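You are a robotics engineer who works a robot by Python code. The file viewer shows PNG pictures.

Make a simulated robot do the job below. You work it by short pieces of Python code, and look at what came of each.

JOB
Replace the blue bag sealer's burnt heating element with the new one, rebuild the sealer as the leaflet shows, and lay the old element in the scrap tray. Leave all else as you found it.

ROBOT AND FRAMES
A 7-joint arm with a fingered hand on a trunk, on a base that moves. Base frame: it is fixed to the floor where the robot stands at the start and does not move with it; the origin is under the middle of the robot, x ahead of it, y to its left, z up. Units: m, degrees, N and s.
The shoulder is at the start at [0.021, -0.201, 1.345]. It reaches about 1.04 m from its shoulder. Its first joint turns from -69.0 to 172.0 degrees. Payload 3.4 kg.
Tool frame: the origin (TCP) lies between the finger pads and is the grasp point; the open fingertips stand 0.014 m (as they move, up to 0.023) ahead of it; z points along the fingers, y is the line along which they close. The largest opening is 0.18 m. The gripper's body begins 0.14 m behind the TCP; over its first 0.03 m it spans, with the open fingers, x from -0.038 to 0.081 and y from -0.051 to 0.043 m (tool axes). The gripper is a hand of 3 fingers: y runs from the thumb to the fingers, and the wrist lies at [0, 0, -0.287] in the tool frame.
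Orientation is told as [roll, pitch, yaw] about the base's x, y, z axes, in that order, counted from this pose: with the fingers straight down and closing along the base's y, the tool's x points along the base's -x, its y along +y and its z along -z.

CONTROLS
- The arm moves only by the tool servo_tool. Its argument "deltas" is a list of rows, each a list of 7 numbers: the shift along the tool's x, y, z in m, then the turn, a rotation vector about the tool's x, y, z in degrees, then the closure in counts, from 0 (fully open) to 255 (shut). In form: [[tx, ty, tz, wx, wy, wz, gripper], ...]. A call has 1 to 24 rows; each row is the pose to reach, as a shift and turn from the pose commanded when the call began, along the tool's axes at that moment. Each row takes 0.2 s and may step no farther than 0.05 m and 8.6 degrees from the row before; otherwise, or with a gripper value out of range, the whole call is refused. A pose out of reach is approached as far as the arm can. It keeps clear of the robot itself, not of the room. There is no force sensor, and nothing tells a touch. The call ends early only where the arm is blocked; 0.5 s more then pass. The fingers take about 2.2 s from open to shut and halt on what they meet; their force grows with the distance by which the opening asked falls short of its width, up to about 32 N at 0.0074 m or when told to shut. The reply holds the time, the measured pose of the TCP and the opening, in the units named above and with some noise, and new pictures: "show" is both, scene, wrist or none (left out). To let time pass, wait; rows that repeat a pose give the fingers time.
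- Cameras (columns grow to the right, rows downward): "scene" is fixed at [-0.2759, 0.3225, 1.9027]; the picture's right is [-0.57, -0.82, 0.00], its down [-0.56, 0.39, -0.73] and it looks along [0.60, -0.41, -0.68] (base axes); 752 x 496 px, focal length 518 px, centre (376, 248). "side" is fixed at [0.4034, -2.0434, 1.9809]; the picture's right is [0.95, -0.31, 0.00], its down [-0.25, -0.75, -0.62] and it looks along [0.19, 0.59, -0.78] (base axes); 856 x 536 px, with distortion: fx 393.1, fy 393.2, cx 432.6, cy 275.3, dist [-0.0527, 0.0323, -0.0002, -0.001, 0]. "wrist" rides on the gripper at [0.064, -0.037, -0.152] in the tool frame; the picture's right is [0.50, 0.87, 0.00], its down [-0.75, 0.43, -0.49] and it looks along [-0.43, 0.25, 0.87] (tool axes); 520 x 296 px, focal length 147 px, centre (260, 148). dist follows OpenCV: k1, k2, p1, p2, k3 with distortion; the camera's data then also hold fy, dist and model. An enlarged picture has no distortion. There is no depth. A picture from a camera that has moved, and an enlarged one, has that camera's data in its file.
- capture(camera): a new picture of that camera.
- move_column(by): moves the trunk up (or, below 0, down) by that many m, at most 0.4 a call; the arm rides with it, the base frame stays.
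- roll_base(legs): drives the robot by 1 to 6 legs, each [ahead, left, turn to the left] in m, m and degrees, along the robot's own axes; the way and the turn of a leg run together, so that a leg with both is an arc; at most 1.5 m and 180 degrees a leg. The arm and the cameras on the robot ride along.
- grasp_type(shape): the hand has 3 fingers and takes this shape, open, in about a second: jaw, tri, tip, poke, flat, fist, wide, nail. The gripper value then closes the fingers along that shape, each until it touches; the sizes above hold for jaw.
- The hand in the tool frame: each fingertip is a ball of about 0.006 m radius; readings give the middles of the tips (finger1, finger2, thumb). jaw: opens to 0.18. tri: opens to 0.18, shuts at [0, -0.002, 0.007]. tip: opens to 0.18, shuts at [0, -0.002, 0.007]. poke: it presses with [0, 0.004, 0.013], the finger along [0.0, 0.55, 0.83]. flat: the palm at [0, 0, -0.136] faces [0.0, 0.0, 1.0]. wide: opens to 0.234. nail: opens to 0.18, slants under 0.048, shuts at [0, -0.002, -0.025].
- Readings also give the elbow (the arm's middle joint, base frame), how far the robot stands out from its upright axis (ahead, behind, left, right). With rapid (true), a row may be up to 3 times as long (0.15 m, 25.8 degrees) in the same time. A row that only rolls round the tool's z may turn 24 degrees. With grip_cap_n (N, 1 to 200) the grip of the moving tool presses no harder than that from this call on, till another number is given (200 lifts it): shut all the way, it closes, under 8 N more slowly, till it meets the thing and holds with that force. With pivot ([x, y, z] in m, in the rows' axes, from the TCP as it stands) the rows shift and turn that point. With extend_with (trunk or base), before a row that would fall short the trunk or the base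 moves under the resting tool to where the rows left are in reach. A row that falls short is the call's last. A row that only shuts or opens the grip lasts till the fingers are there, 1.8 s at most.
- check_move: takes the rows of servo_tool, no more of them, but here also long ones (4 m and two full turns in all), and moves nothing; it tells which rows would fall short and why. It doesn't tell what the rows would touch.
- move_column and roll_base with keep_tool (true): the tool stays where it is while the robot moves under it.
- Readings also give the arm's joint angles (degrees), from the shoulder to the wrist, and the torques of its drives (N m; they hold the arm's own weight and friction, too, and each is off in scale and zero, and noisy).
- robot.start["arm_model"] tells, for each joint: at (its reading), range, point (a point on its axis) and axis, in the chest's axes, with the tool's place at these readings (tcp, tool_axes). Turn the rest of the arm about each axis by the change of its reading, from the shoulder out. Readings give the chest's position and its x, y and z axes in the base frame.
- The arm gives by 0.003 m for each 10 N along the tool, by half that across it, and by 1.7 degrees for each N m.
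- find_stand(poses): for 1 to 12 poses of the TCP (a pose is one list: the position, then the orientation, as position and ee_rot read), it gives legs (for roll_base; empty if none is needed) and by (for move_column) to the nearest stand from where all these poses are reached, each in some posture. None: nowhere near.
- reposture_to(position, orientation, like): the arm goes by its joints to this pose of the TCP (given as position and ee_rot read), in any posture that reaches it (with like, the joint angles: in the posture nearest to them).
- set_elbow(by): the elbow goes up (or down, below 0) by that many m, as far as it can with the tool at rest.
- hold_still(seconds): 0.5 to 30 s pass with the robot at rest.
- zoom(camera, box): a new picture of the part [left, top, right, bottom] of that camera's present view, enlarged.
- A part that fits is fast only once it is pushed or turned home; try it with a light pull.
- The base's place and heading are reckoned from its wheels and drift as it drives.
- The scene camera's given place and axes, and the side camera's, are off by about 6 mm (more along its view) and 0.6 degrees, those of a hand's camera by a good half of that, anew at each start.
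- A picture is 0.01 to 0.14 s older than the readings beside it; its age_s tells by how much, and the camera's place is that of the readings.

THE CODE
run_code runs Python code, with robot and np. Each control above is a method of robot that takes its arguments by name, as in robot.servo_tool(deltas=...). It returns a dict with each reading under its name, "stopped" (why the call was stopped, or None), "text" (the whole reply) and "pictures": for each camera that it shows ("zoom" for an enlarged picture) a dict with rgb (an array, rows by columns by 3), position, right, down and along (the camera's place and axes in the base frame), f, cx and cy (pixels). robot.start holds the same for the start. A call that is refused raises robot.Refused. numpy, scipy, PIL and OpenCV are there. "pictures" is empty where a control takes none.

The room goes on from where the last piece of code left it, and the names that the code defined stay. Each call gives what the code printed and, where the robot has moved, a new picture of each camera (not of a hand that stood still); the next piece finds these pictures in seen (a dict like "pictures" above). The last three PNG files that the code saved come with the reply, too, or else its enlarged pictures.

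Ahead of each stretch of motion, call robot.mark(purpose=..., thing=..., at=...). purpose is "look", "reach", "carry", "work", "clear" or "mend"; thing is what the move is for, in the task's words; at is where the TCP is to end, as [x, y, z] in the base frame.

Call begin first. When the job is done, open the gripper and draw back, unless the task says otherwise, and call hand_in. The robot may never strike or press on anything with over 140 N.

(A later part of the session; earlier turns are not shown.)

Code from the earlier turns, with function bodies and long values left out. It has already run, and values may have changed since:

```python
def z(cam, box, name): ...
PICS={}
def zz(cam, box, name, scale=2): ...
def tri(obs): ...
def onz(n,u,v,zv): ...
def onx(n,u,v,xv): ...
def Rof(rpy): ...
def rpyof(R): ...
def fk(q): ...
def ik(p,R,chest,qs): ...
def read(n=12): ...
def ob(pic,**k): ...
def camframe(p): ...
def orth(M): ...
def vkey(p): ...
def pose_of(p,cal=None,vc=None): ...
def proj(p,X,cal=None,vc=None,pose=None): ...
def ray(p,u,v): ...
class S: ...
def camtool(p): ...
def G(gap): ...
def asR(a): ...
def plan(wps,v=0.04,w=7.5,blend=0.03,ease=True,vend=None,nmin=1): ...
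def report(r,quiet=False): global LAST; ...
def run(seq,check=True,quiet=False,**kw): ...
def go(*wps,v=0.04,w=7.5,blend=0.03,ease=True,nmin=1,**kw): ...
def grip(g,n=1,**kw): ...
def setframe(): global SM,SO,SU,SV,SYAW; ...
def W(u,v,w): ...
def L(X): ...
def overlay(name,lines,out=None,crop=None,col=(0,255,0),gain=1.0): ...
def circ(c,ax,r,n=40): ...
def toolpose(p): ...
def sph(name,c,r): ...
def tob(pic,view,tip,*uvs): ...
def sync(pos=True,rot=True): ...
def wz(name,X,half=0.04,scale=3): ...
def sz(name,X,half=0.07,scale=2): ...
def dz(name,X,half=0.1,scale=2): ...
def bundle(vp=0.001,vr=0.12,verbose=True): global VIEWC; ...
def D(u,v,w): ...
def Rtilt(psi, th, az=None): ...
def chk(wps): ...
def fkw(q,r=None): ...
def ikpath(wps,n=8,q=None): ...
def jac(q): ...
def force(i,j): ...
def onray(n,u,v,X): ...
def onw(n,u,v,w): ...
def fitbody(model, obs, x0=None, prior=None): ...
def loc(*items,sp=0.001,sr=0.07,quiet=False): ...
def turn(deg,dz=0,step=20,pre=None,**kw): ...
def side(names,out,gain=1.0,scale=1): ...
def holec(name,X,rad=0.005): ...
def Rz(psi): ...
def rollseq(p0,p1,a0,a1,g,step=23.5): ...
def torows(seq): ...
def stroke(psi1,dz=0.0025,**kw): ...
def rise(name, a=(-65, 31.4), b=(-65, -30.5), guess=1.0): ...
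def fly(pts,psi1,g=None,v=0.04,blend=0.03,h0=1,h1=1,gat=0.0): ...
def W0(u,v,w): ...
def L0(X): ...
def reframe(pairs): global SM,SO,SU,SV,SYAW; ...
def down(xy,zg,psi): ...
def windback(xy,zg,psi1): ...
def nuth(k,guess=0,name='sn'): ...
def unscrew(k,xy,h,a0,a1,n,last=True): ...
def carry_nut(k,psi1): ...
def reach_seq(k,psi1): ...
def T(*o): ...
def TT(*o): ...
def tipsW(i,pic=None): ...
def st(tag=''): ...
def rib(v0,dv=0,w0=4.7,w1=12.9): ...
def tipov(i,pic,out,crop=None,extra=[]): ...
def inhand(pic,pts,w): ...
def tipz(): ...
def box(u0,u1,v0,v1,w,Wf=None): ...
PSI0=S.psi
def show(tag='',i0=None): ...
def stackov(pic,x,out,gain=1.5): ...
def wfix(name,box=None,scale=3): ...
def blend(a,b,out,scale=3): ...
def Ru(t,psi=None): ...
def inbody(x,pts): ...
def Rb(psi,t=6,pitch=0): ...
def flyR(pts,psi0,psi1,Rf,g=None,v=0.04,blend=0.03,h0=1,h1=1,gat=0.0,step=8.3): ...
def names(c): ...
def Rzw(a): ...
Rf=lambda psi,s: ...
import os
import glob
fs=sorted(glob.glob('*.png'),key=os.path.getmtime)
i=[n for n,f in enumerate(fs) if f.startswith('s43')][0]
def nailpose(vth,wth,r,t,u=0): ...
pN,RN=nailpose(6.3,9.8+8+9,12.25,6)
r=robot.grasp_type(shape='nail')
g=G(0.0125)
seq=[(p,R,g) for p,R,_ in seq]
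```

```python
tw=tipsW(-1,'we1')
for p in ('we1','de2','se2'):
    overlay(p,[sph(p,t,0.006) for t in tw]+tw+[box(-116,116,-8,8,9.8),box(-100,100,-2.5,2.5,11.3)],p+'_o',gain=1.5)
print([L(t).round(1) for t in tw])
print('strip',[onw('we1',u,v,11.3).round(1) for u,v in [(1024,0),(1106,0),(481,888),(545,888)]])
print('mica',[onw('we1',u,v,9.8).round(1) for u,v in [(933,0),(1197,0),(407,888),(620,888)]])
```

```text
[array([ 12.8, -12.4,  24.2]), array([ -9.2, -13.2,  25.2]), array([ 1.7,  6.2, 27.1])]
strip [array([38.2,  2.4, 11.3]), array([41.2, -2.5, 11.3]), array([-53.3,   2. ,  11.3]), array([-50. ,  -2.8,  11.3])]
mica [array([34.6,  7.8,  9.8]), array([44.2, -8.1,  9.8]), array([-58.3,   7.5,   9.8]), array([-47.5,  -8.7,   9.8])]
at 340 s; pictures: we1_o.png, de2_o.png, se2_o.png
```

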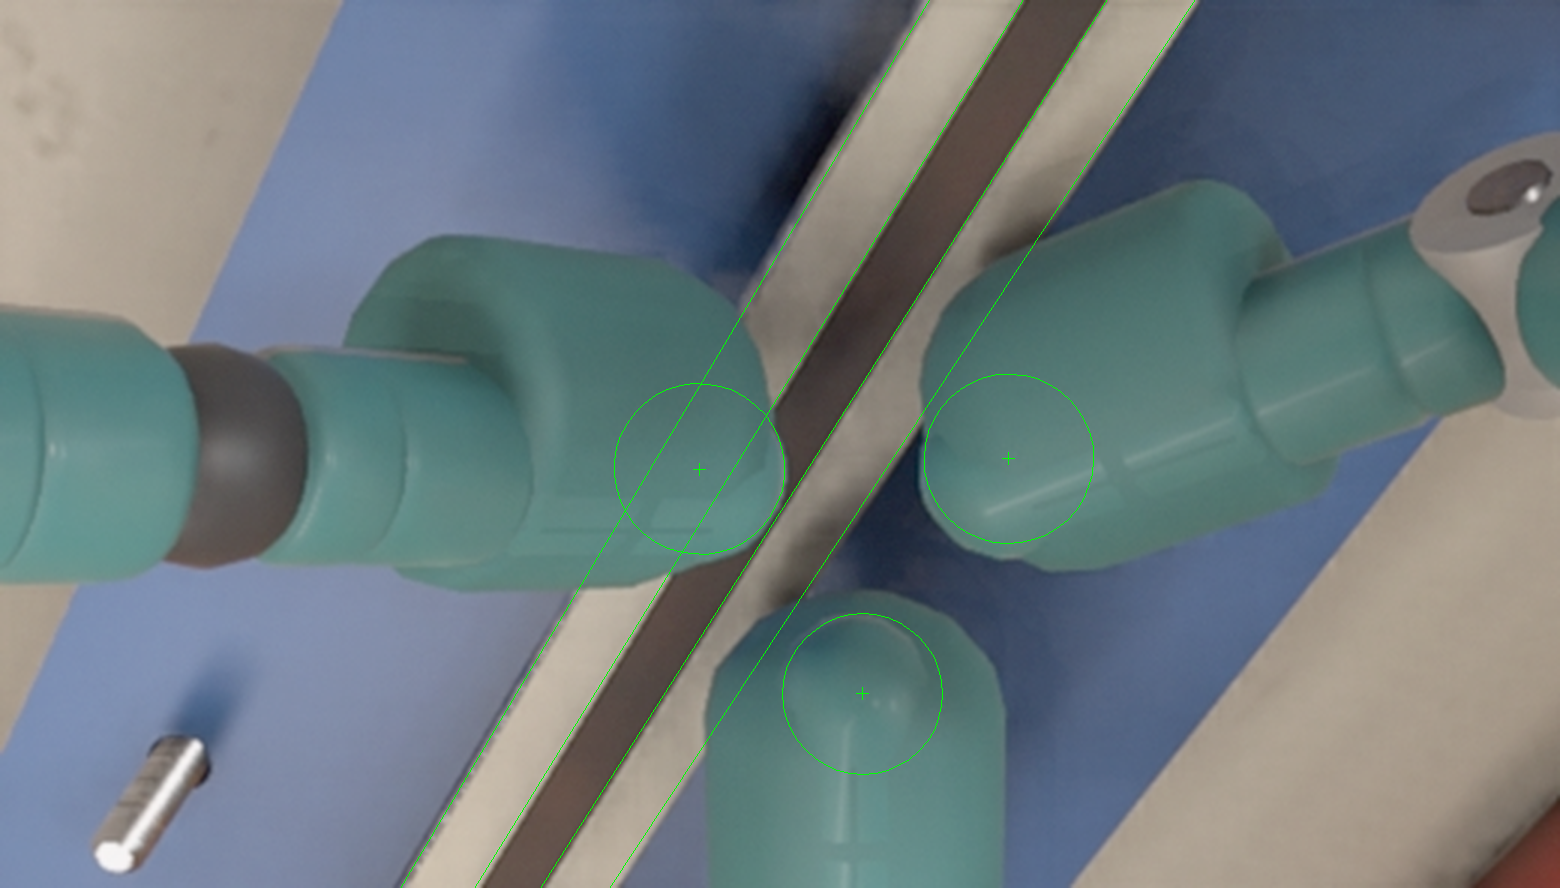

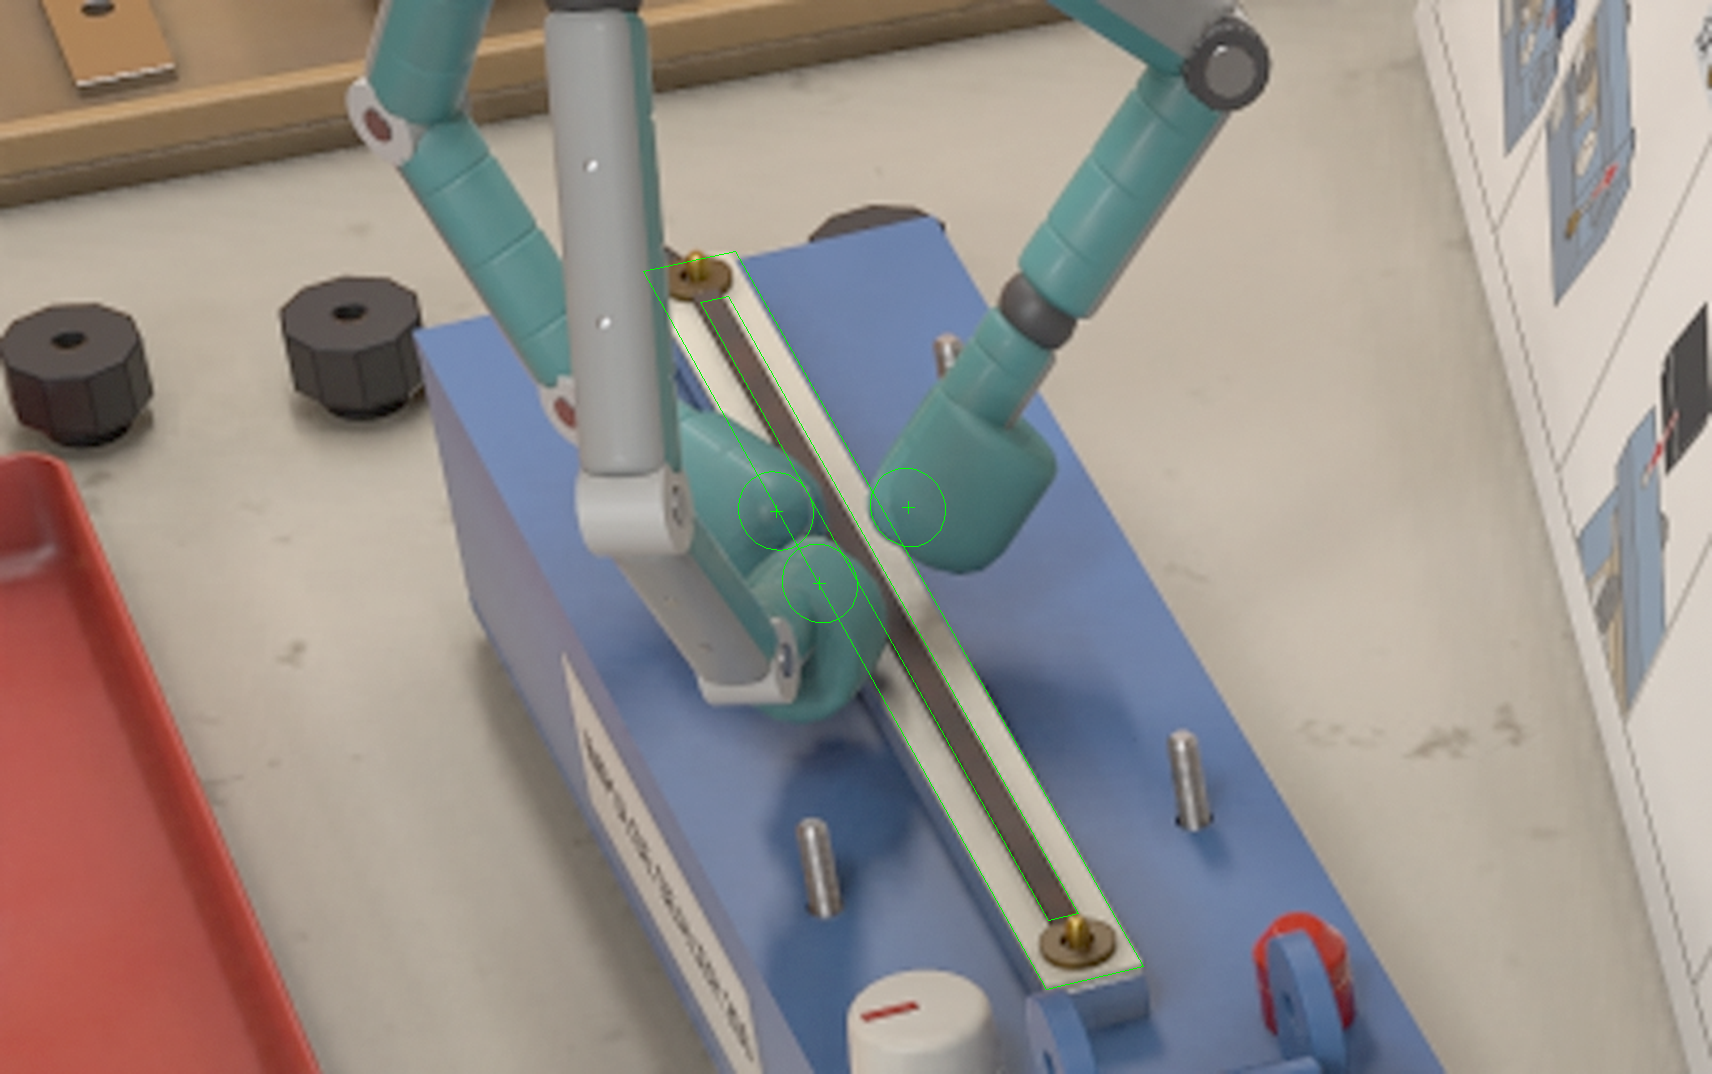

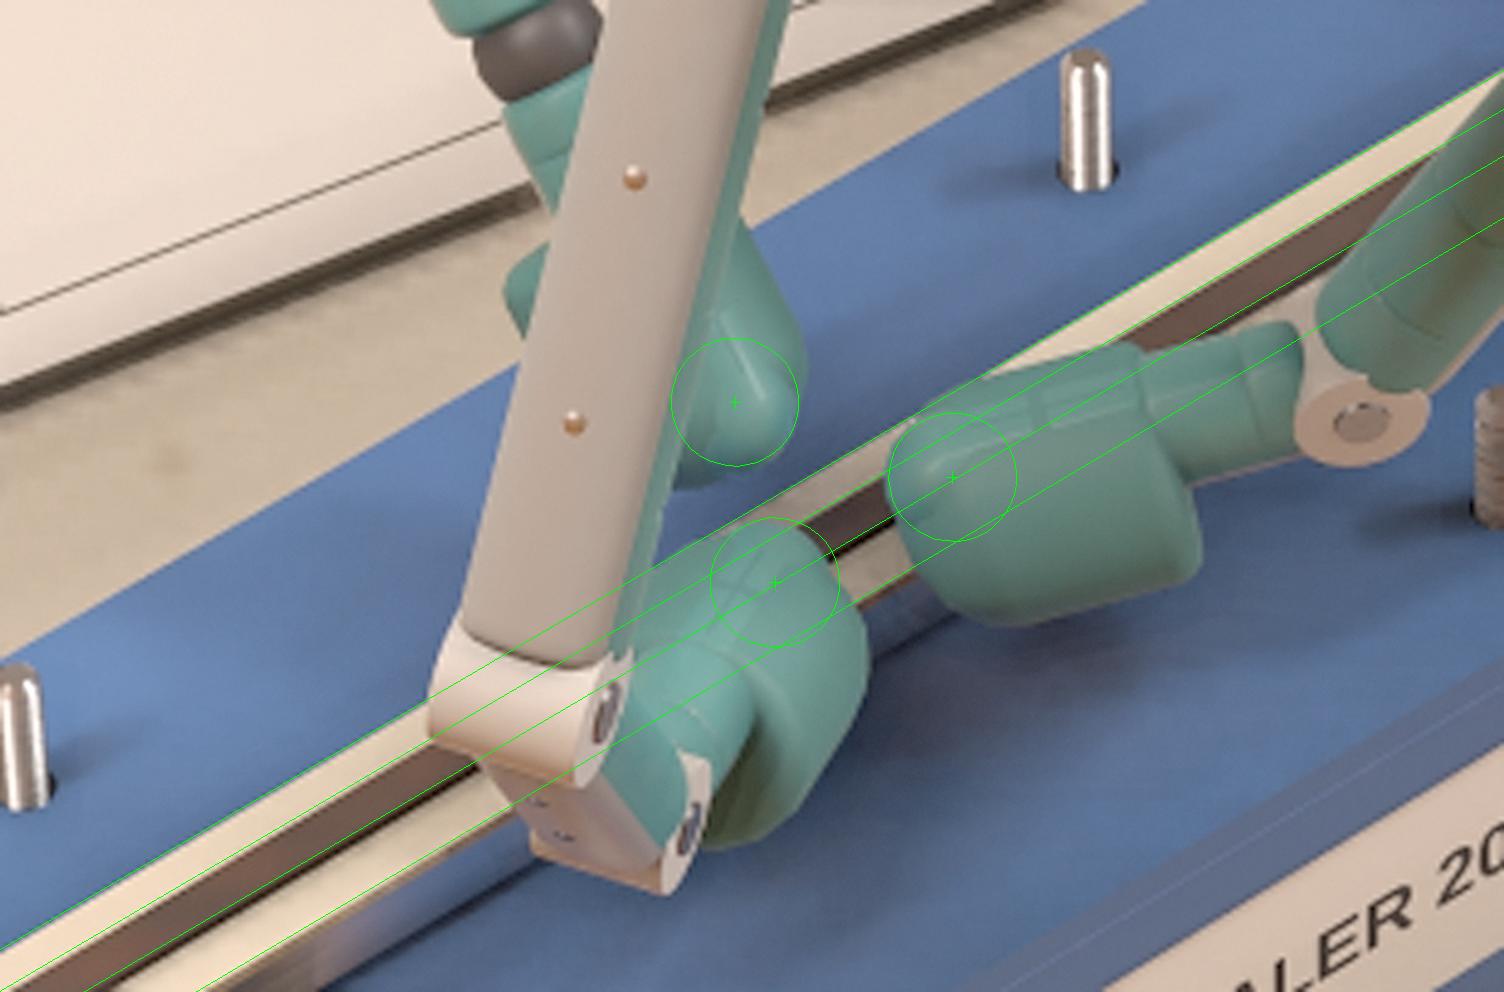

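```python
g=S.g
run([(W(-0.8,-3.4,w),RN,g) for w in (-2.3,-4.8,-6.8)],quiet=True)
show('down');st()
wz('we3',W(0,0,14),0.06,3);dz('de3',W(0,0,20),0.11,2);sz('se3',W(0,0,20),0.07,2)
```

```text
down t 341.2 cmd [-0.8 -3.4 -6.8] read [-1.9 -2.1 -8.6] cam [-0.4 -4.6 -7. ] [[11.4, 6.4, -24.5], [-10.6, 7.0, -25.5], [0.4, -12.5, -25.6]] [ 0.  -0.1  0.4] 0.0137
     TCP [-0.4 -4.6 -7. ] tipsW [[11.1, -13.2, 16.8], [-10.9, -14.0, 17.7], [-0.0, 5.4, 19.7]]
at 341 s; pictures: scene, wrist, side, we3.png, de3.png, se3.png
```

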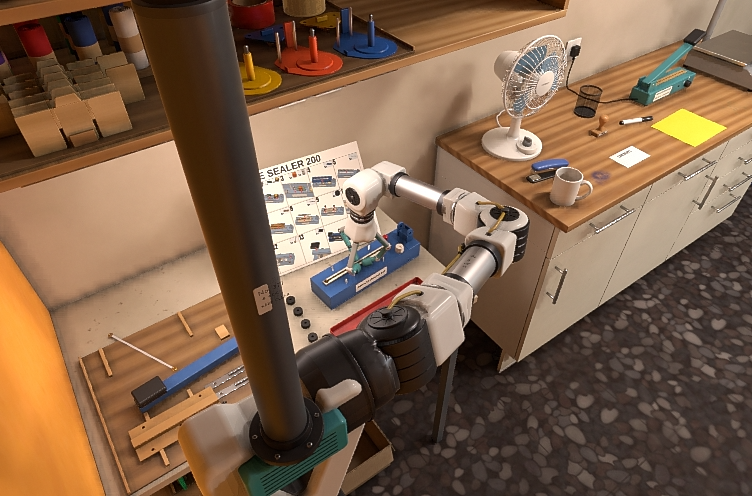

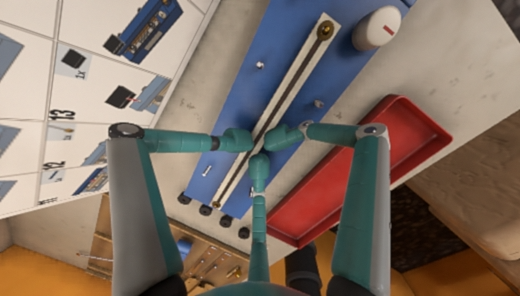

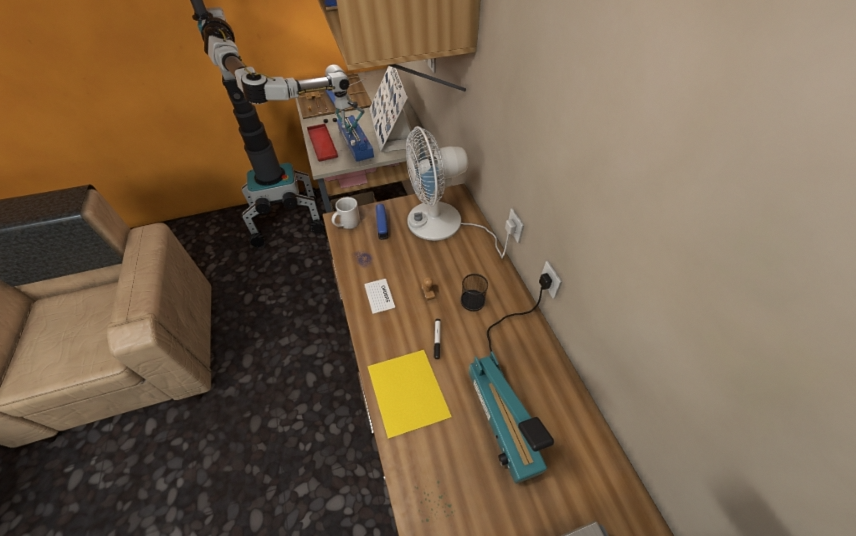

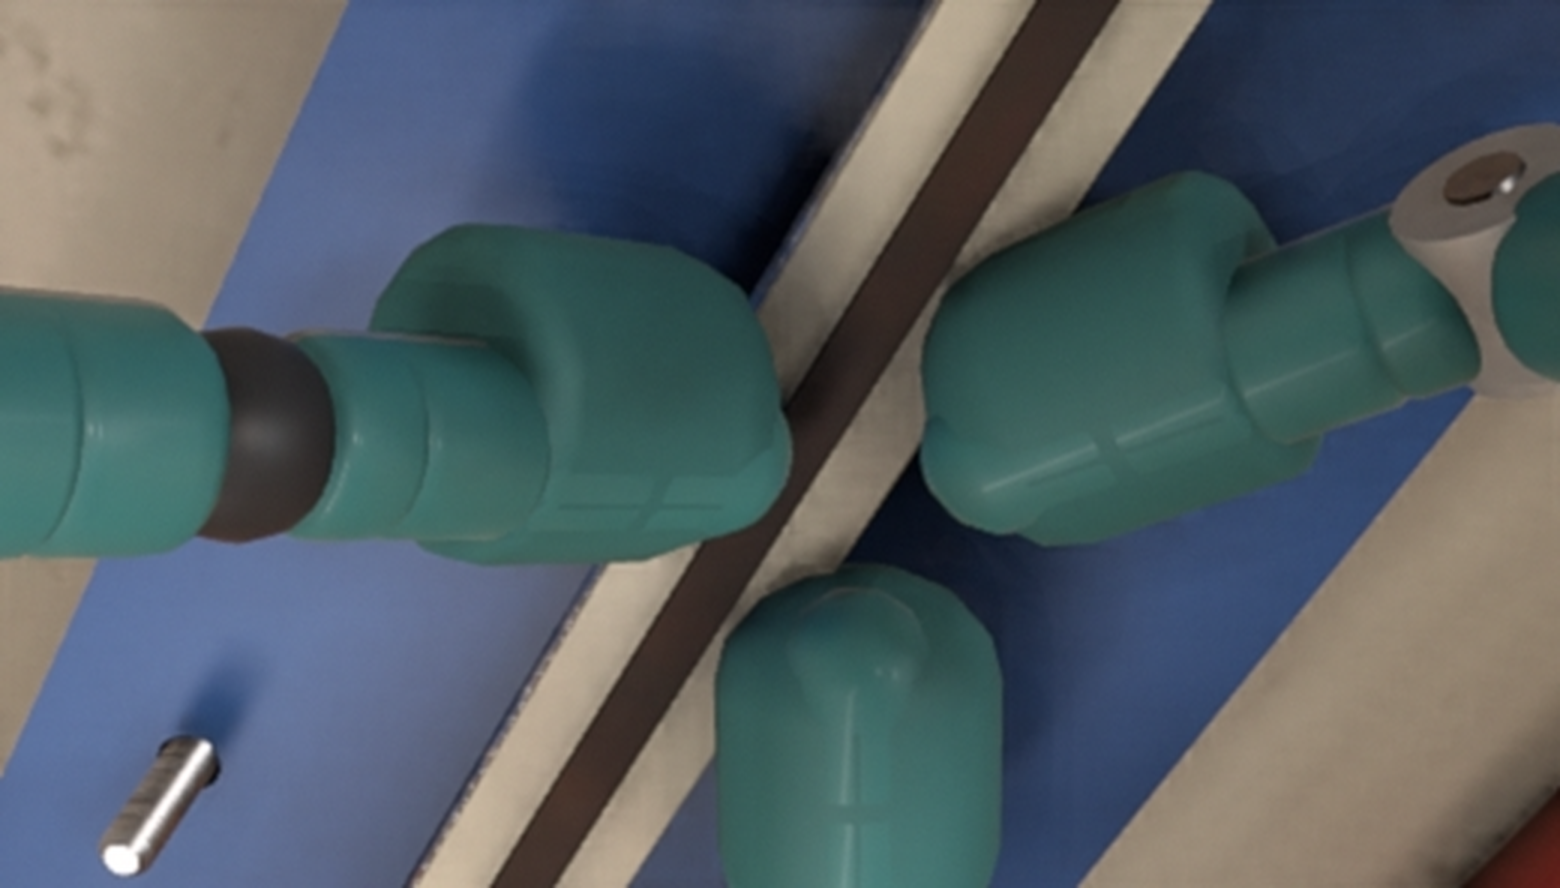

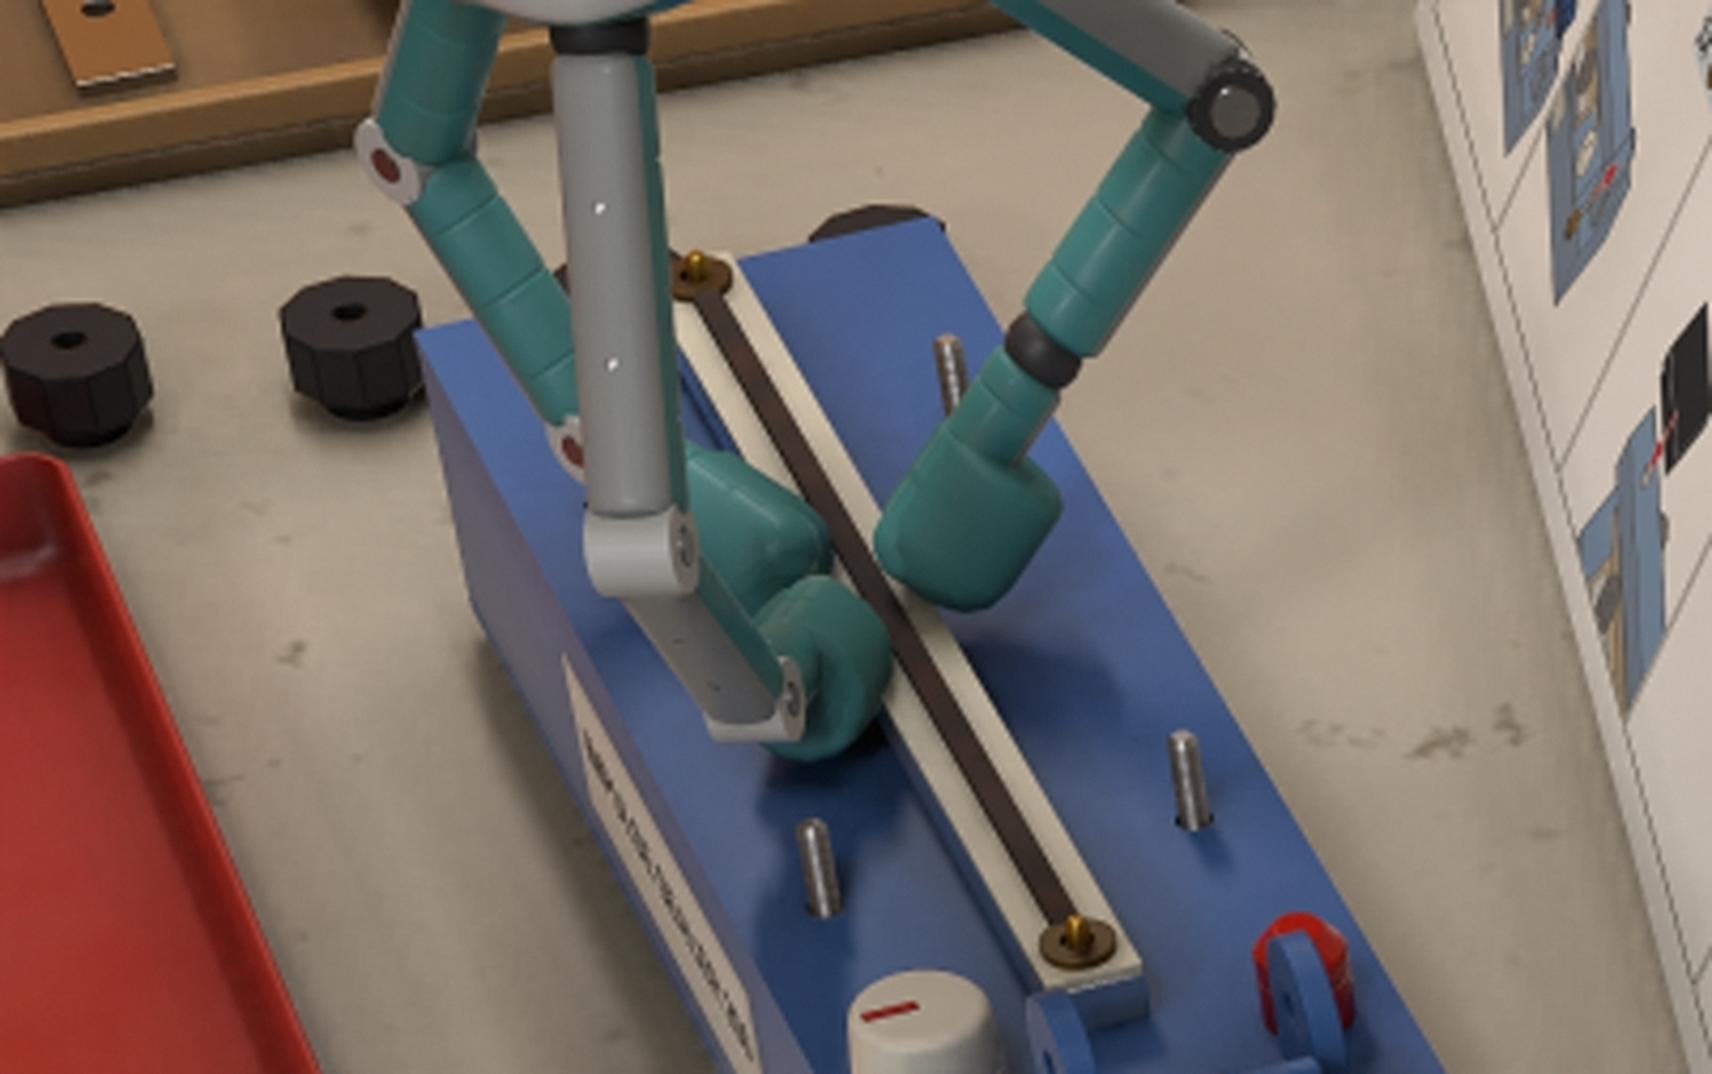

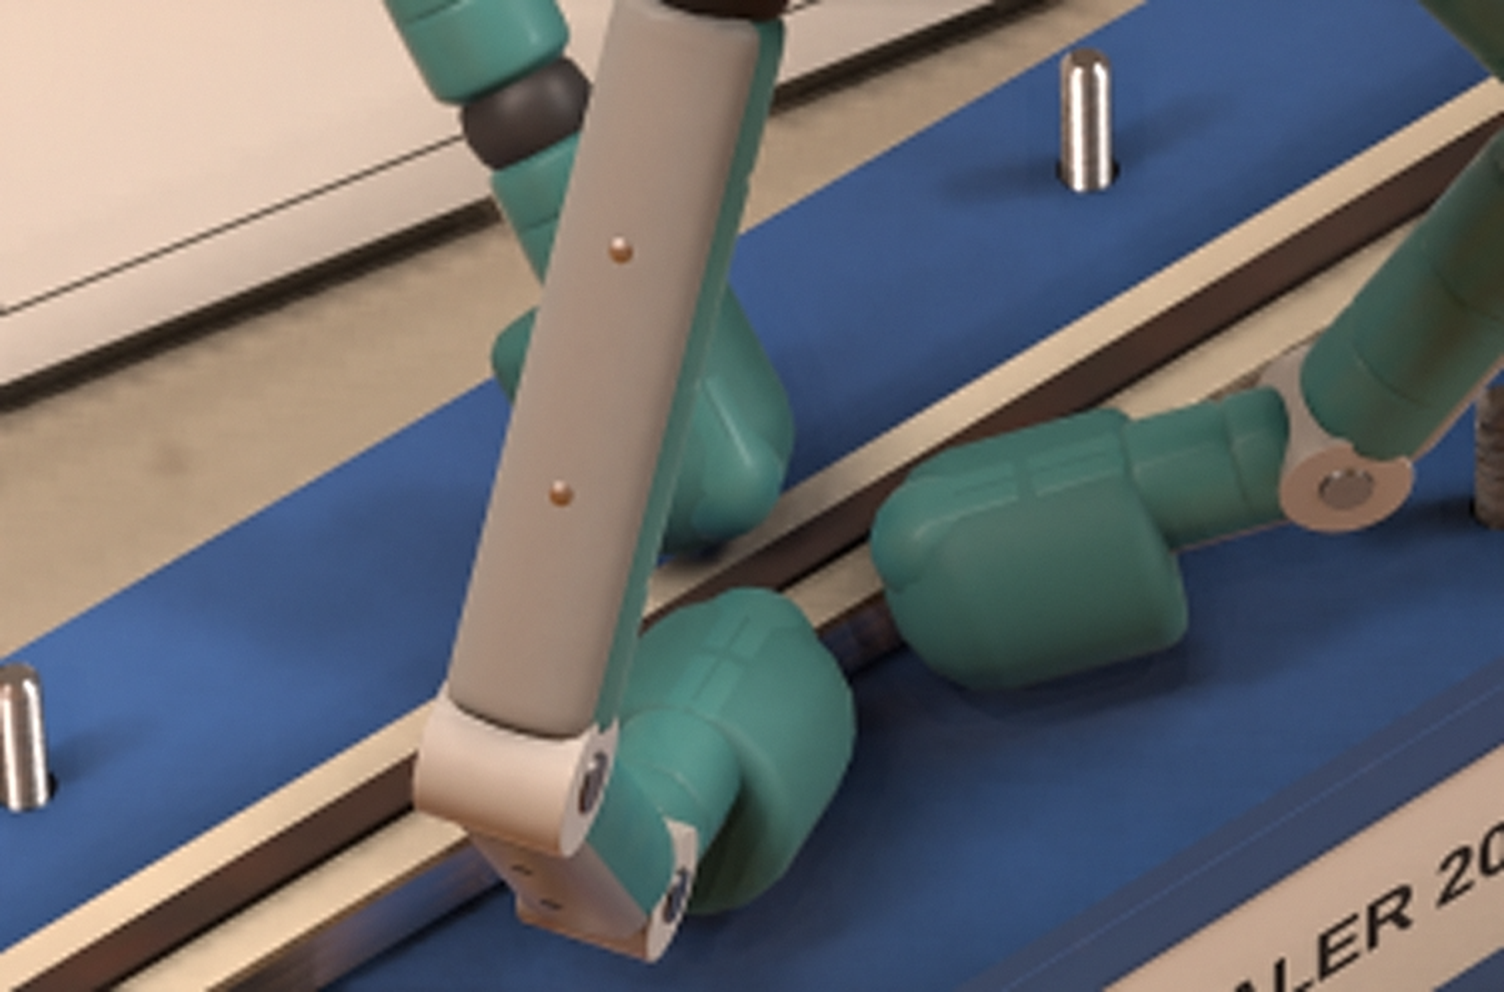

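```python
BX=[200,105,320,173]
zz('wrist',BX,'wf0',3)
run([(W(-0.8,-3.3,w),RN,g) for w in (-8.6,-10.3)],quiet=True)
show('down');st()
zz('wrist',BX,'wf1',3);blend('wf0','wf1','bl1')
dz('de4',W(0,0,20),0.11,2);sz('se4',W(0,0,20),0.07,2);blend('se3','se4','bl2',2)
os.utime('bl1.png');os.utime('de4.png');os.utime('bl2.png')
```

```text
down t 341.6 cmd [ -0.8  -3.3 -10.3] read [-2.3 -2.3 -9.1] cam [ 0.2 -3.6 -9.7] [[11.4, 6.4, -24.5], [-10.6, 7.0, -25.5], [0.4, -12.5, -25.6]] [-0.2  0.6 -2.3] 0.0141
     TCP [ 0.2 -3.6 -9.7] tipsW [[11.6, -12.3, 14.1], [-10.4, -13.1, 15.0], [0.5, 6.3, 17.0]]
at 342 s; pictures: scene, wrist, side, bl1.png, bl2.png, de4.png
```

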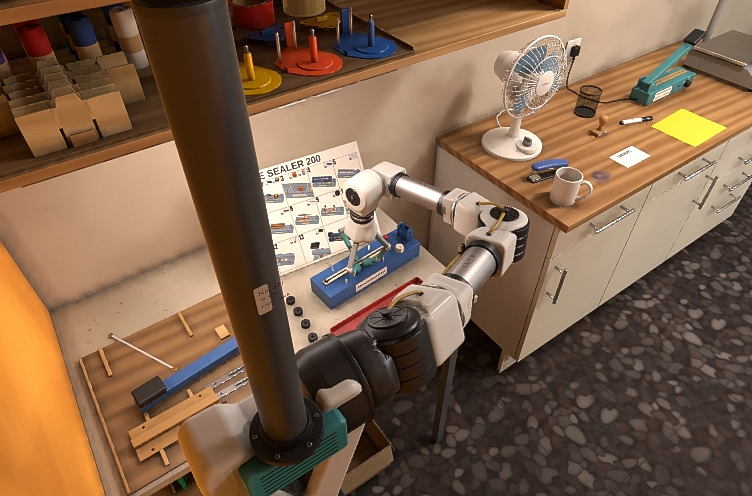

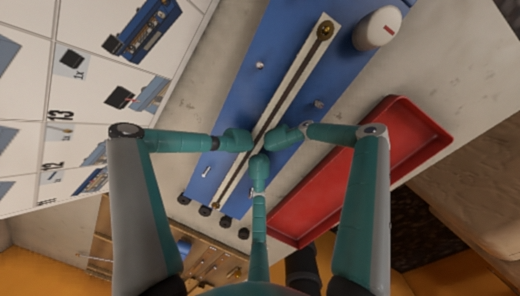

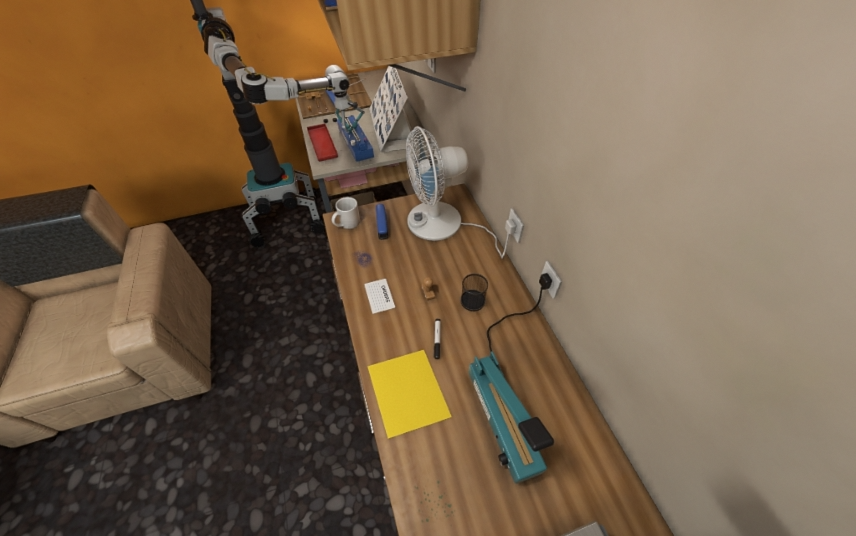

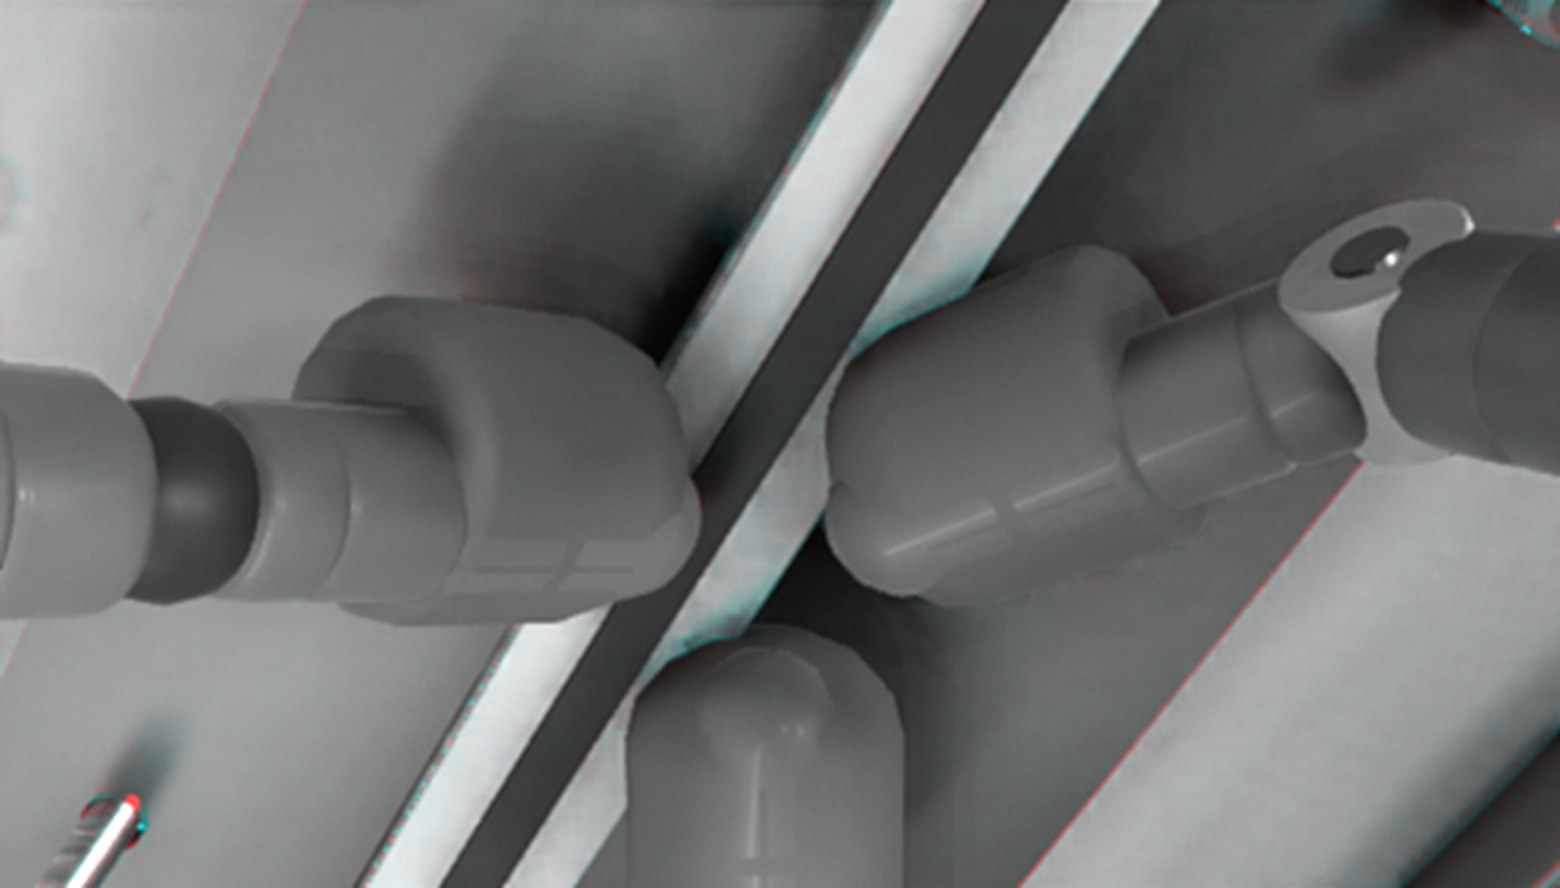

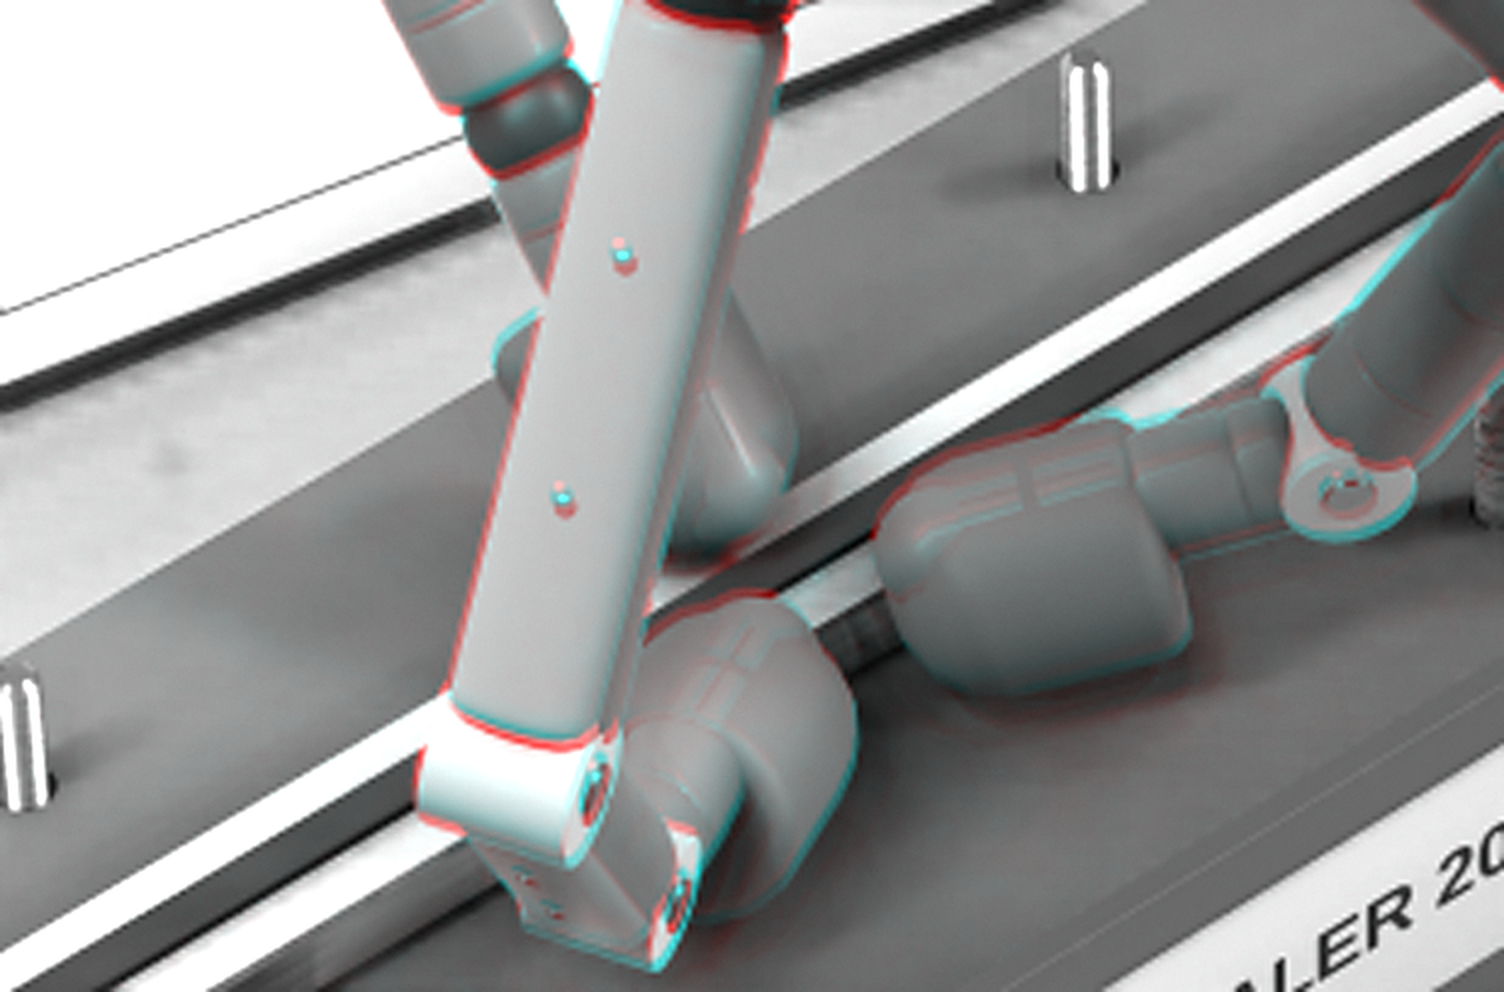

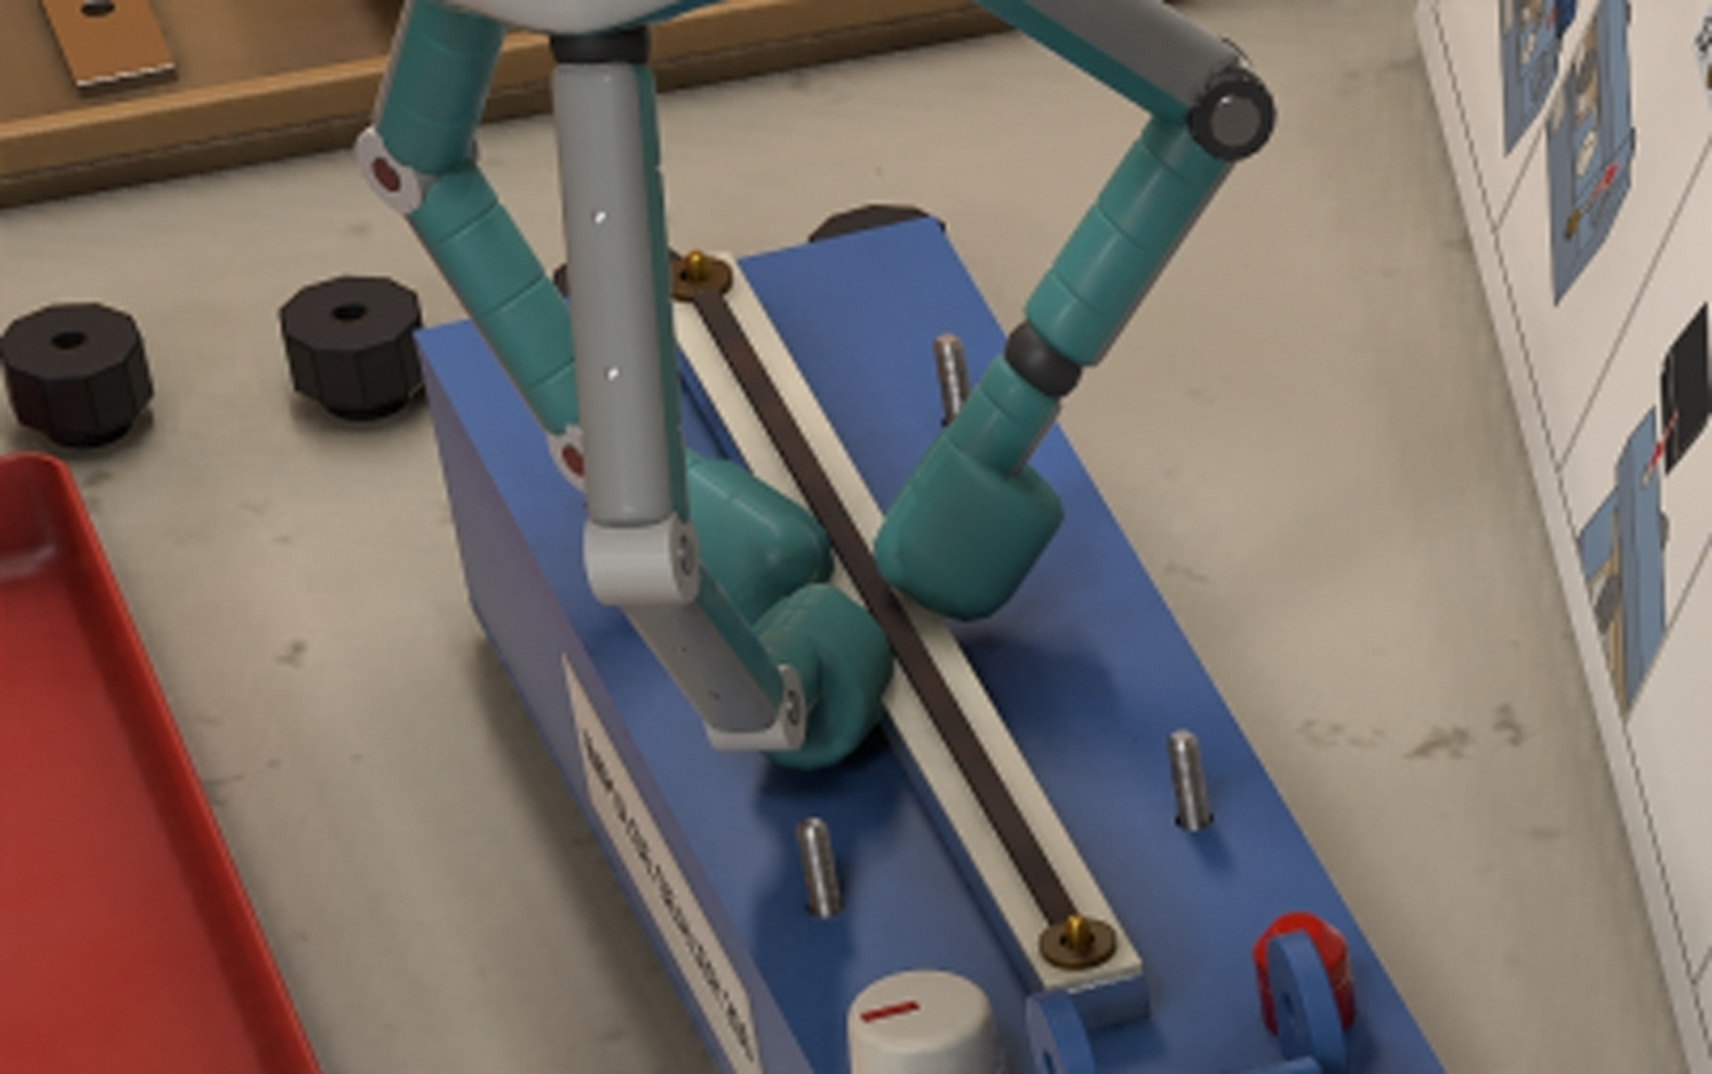

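```python
run([(W(-0.8,-3.2,-10.3),RN,255)]*3,quiet=True,grip_cap_n=5)
show('shut');st()
zz('wrist',BX,'wf2',3)
dz('de5',W(0,0,20),0.11,2);sz('se5',W(0,0,12),0.125,2)
```

```text
shut t 342.8 cmd [ -0.8  -3.2 -10.3] read [-2.7 -1.7 -7. ] cam [-1.4 -2.4 -7.6] [[4.9, 3.6, -25.3], [-6.1, 4.4, -24.8], [0.1, -8.4, -25.4]] [-0.6 -1.2 -5.5] 0.0017
     TCP [-1.4 -2.4 -7.6] tipsW [[3.5, -8.5, 17.2], [-7.5, -9.3, 16.6], [-1.4, 3.4, 18.5]]
at 343 s; pictures: scene, wrist, side, wf2.png, de5.png, se5.png
```

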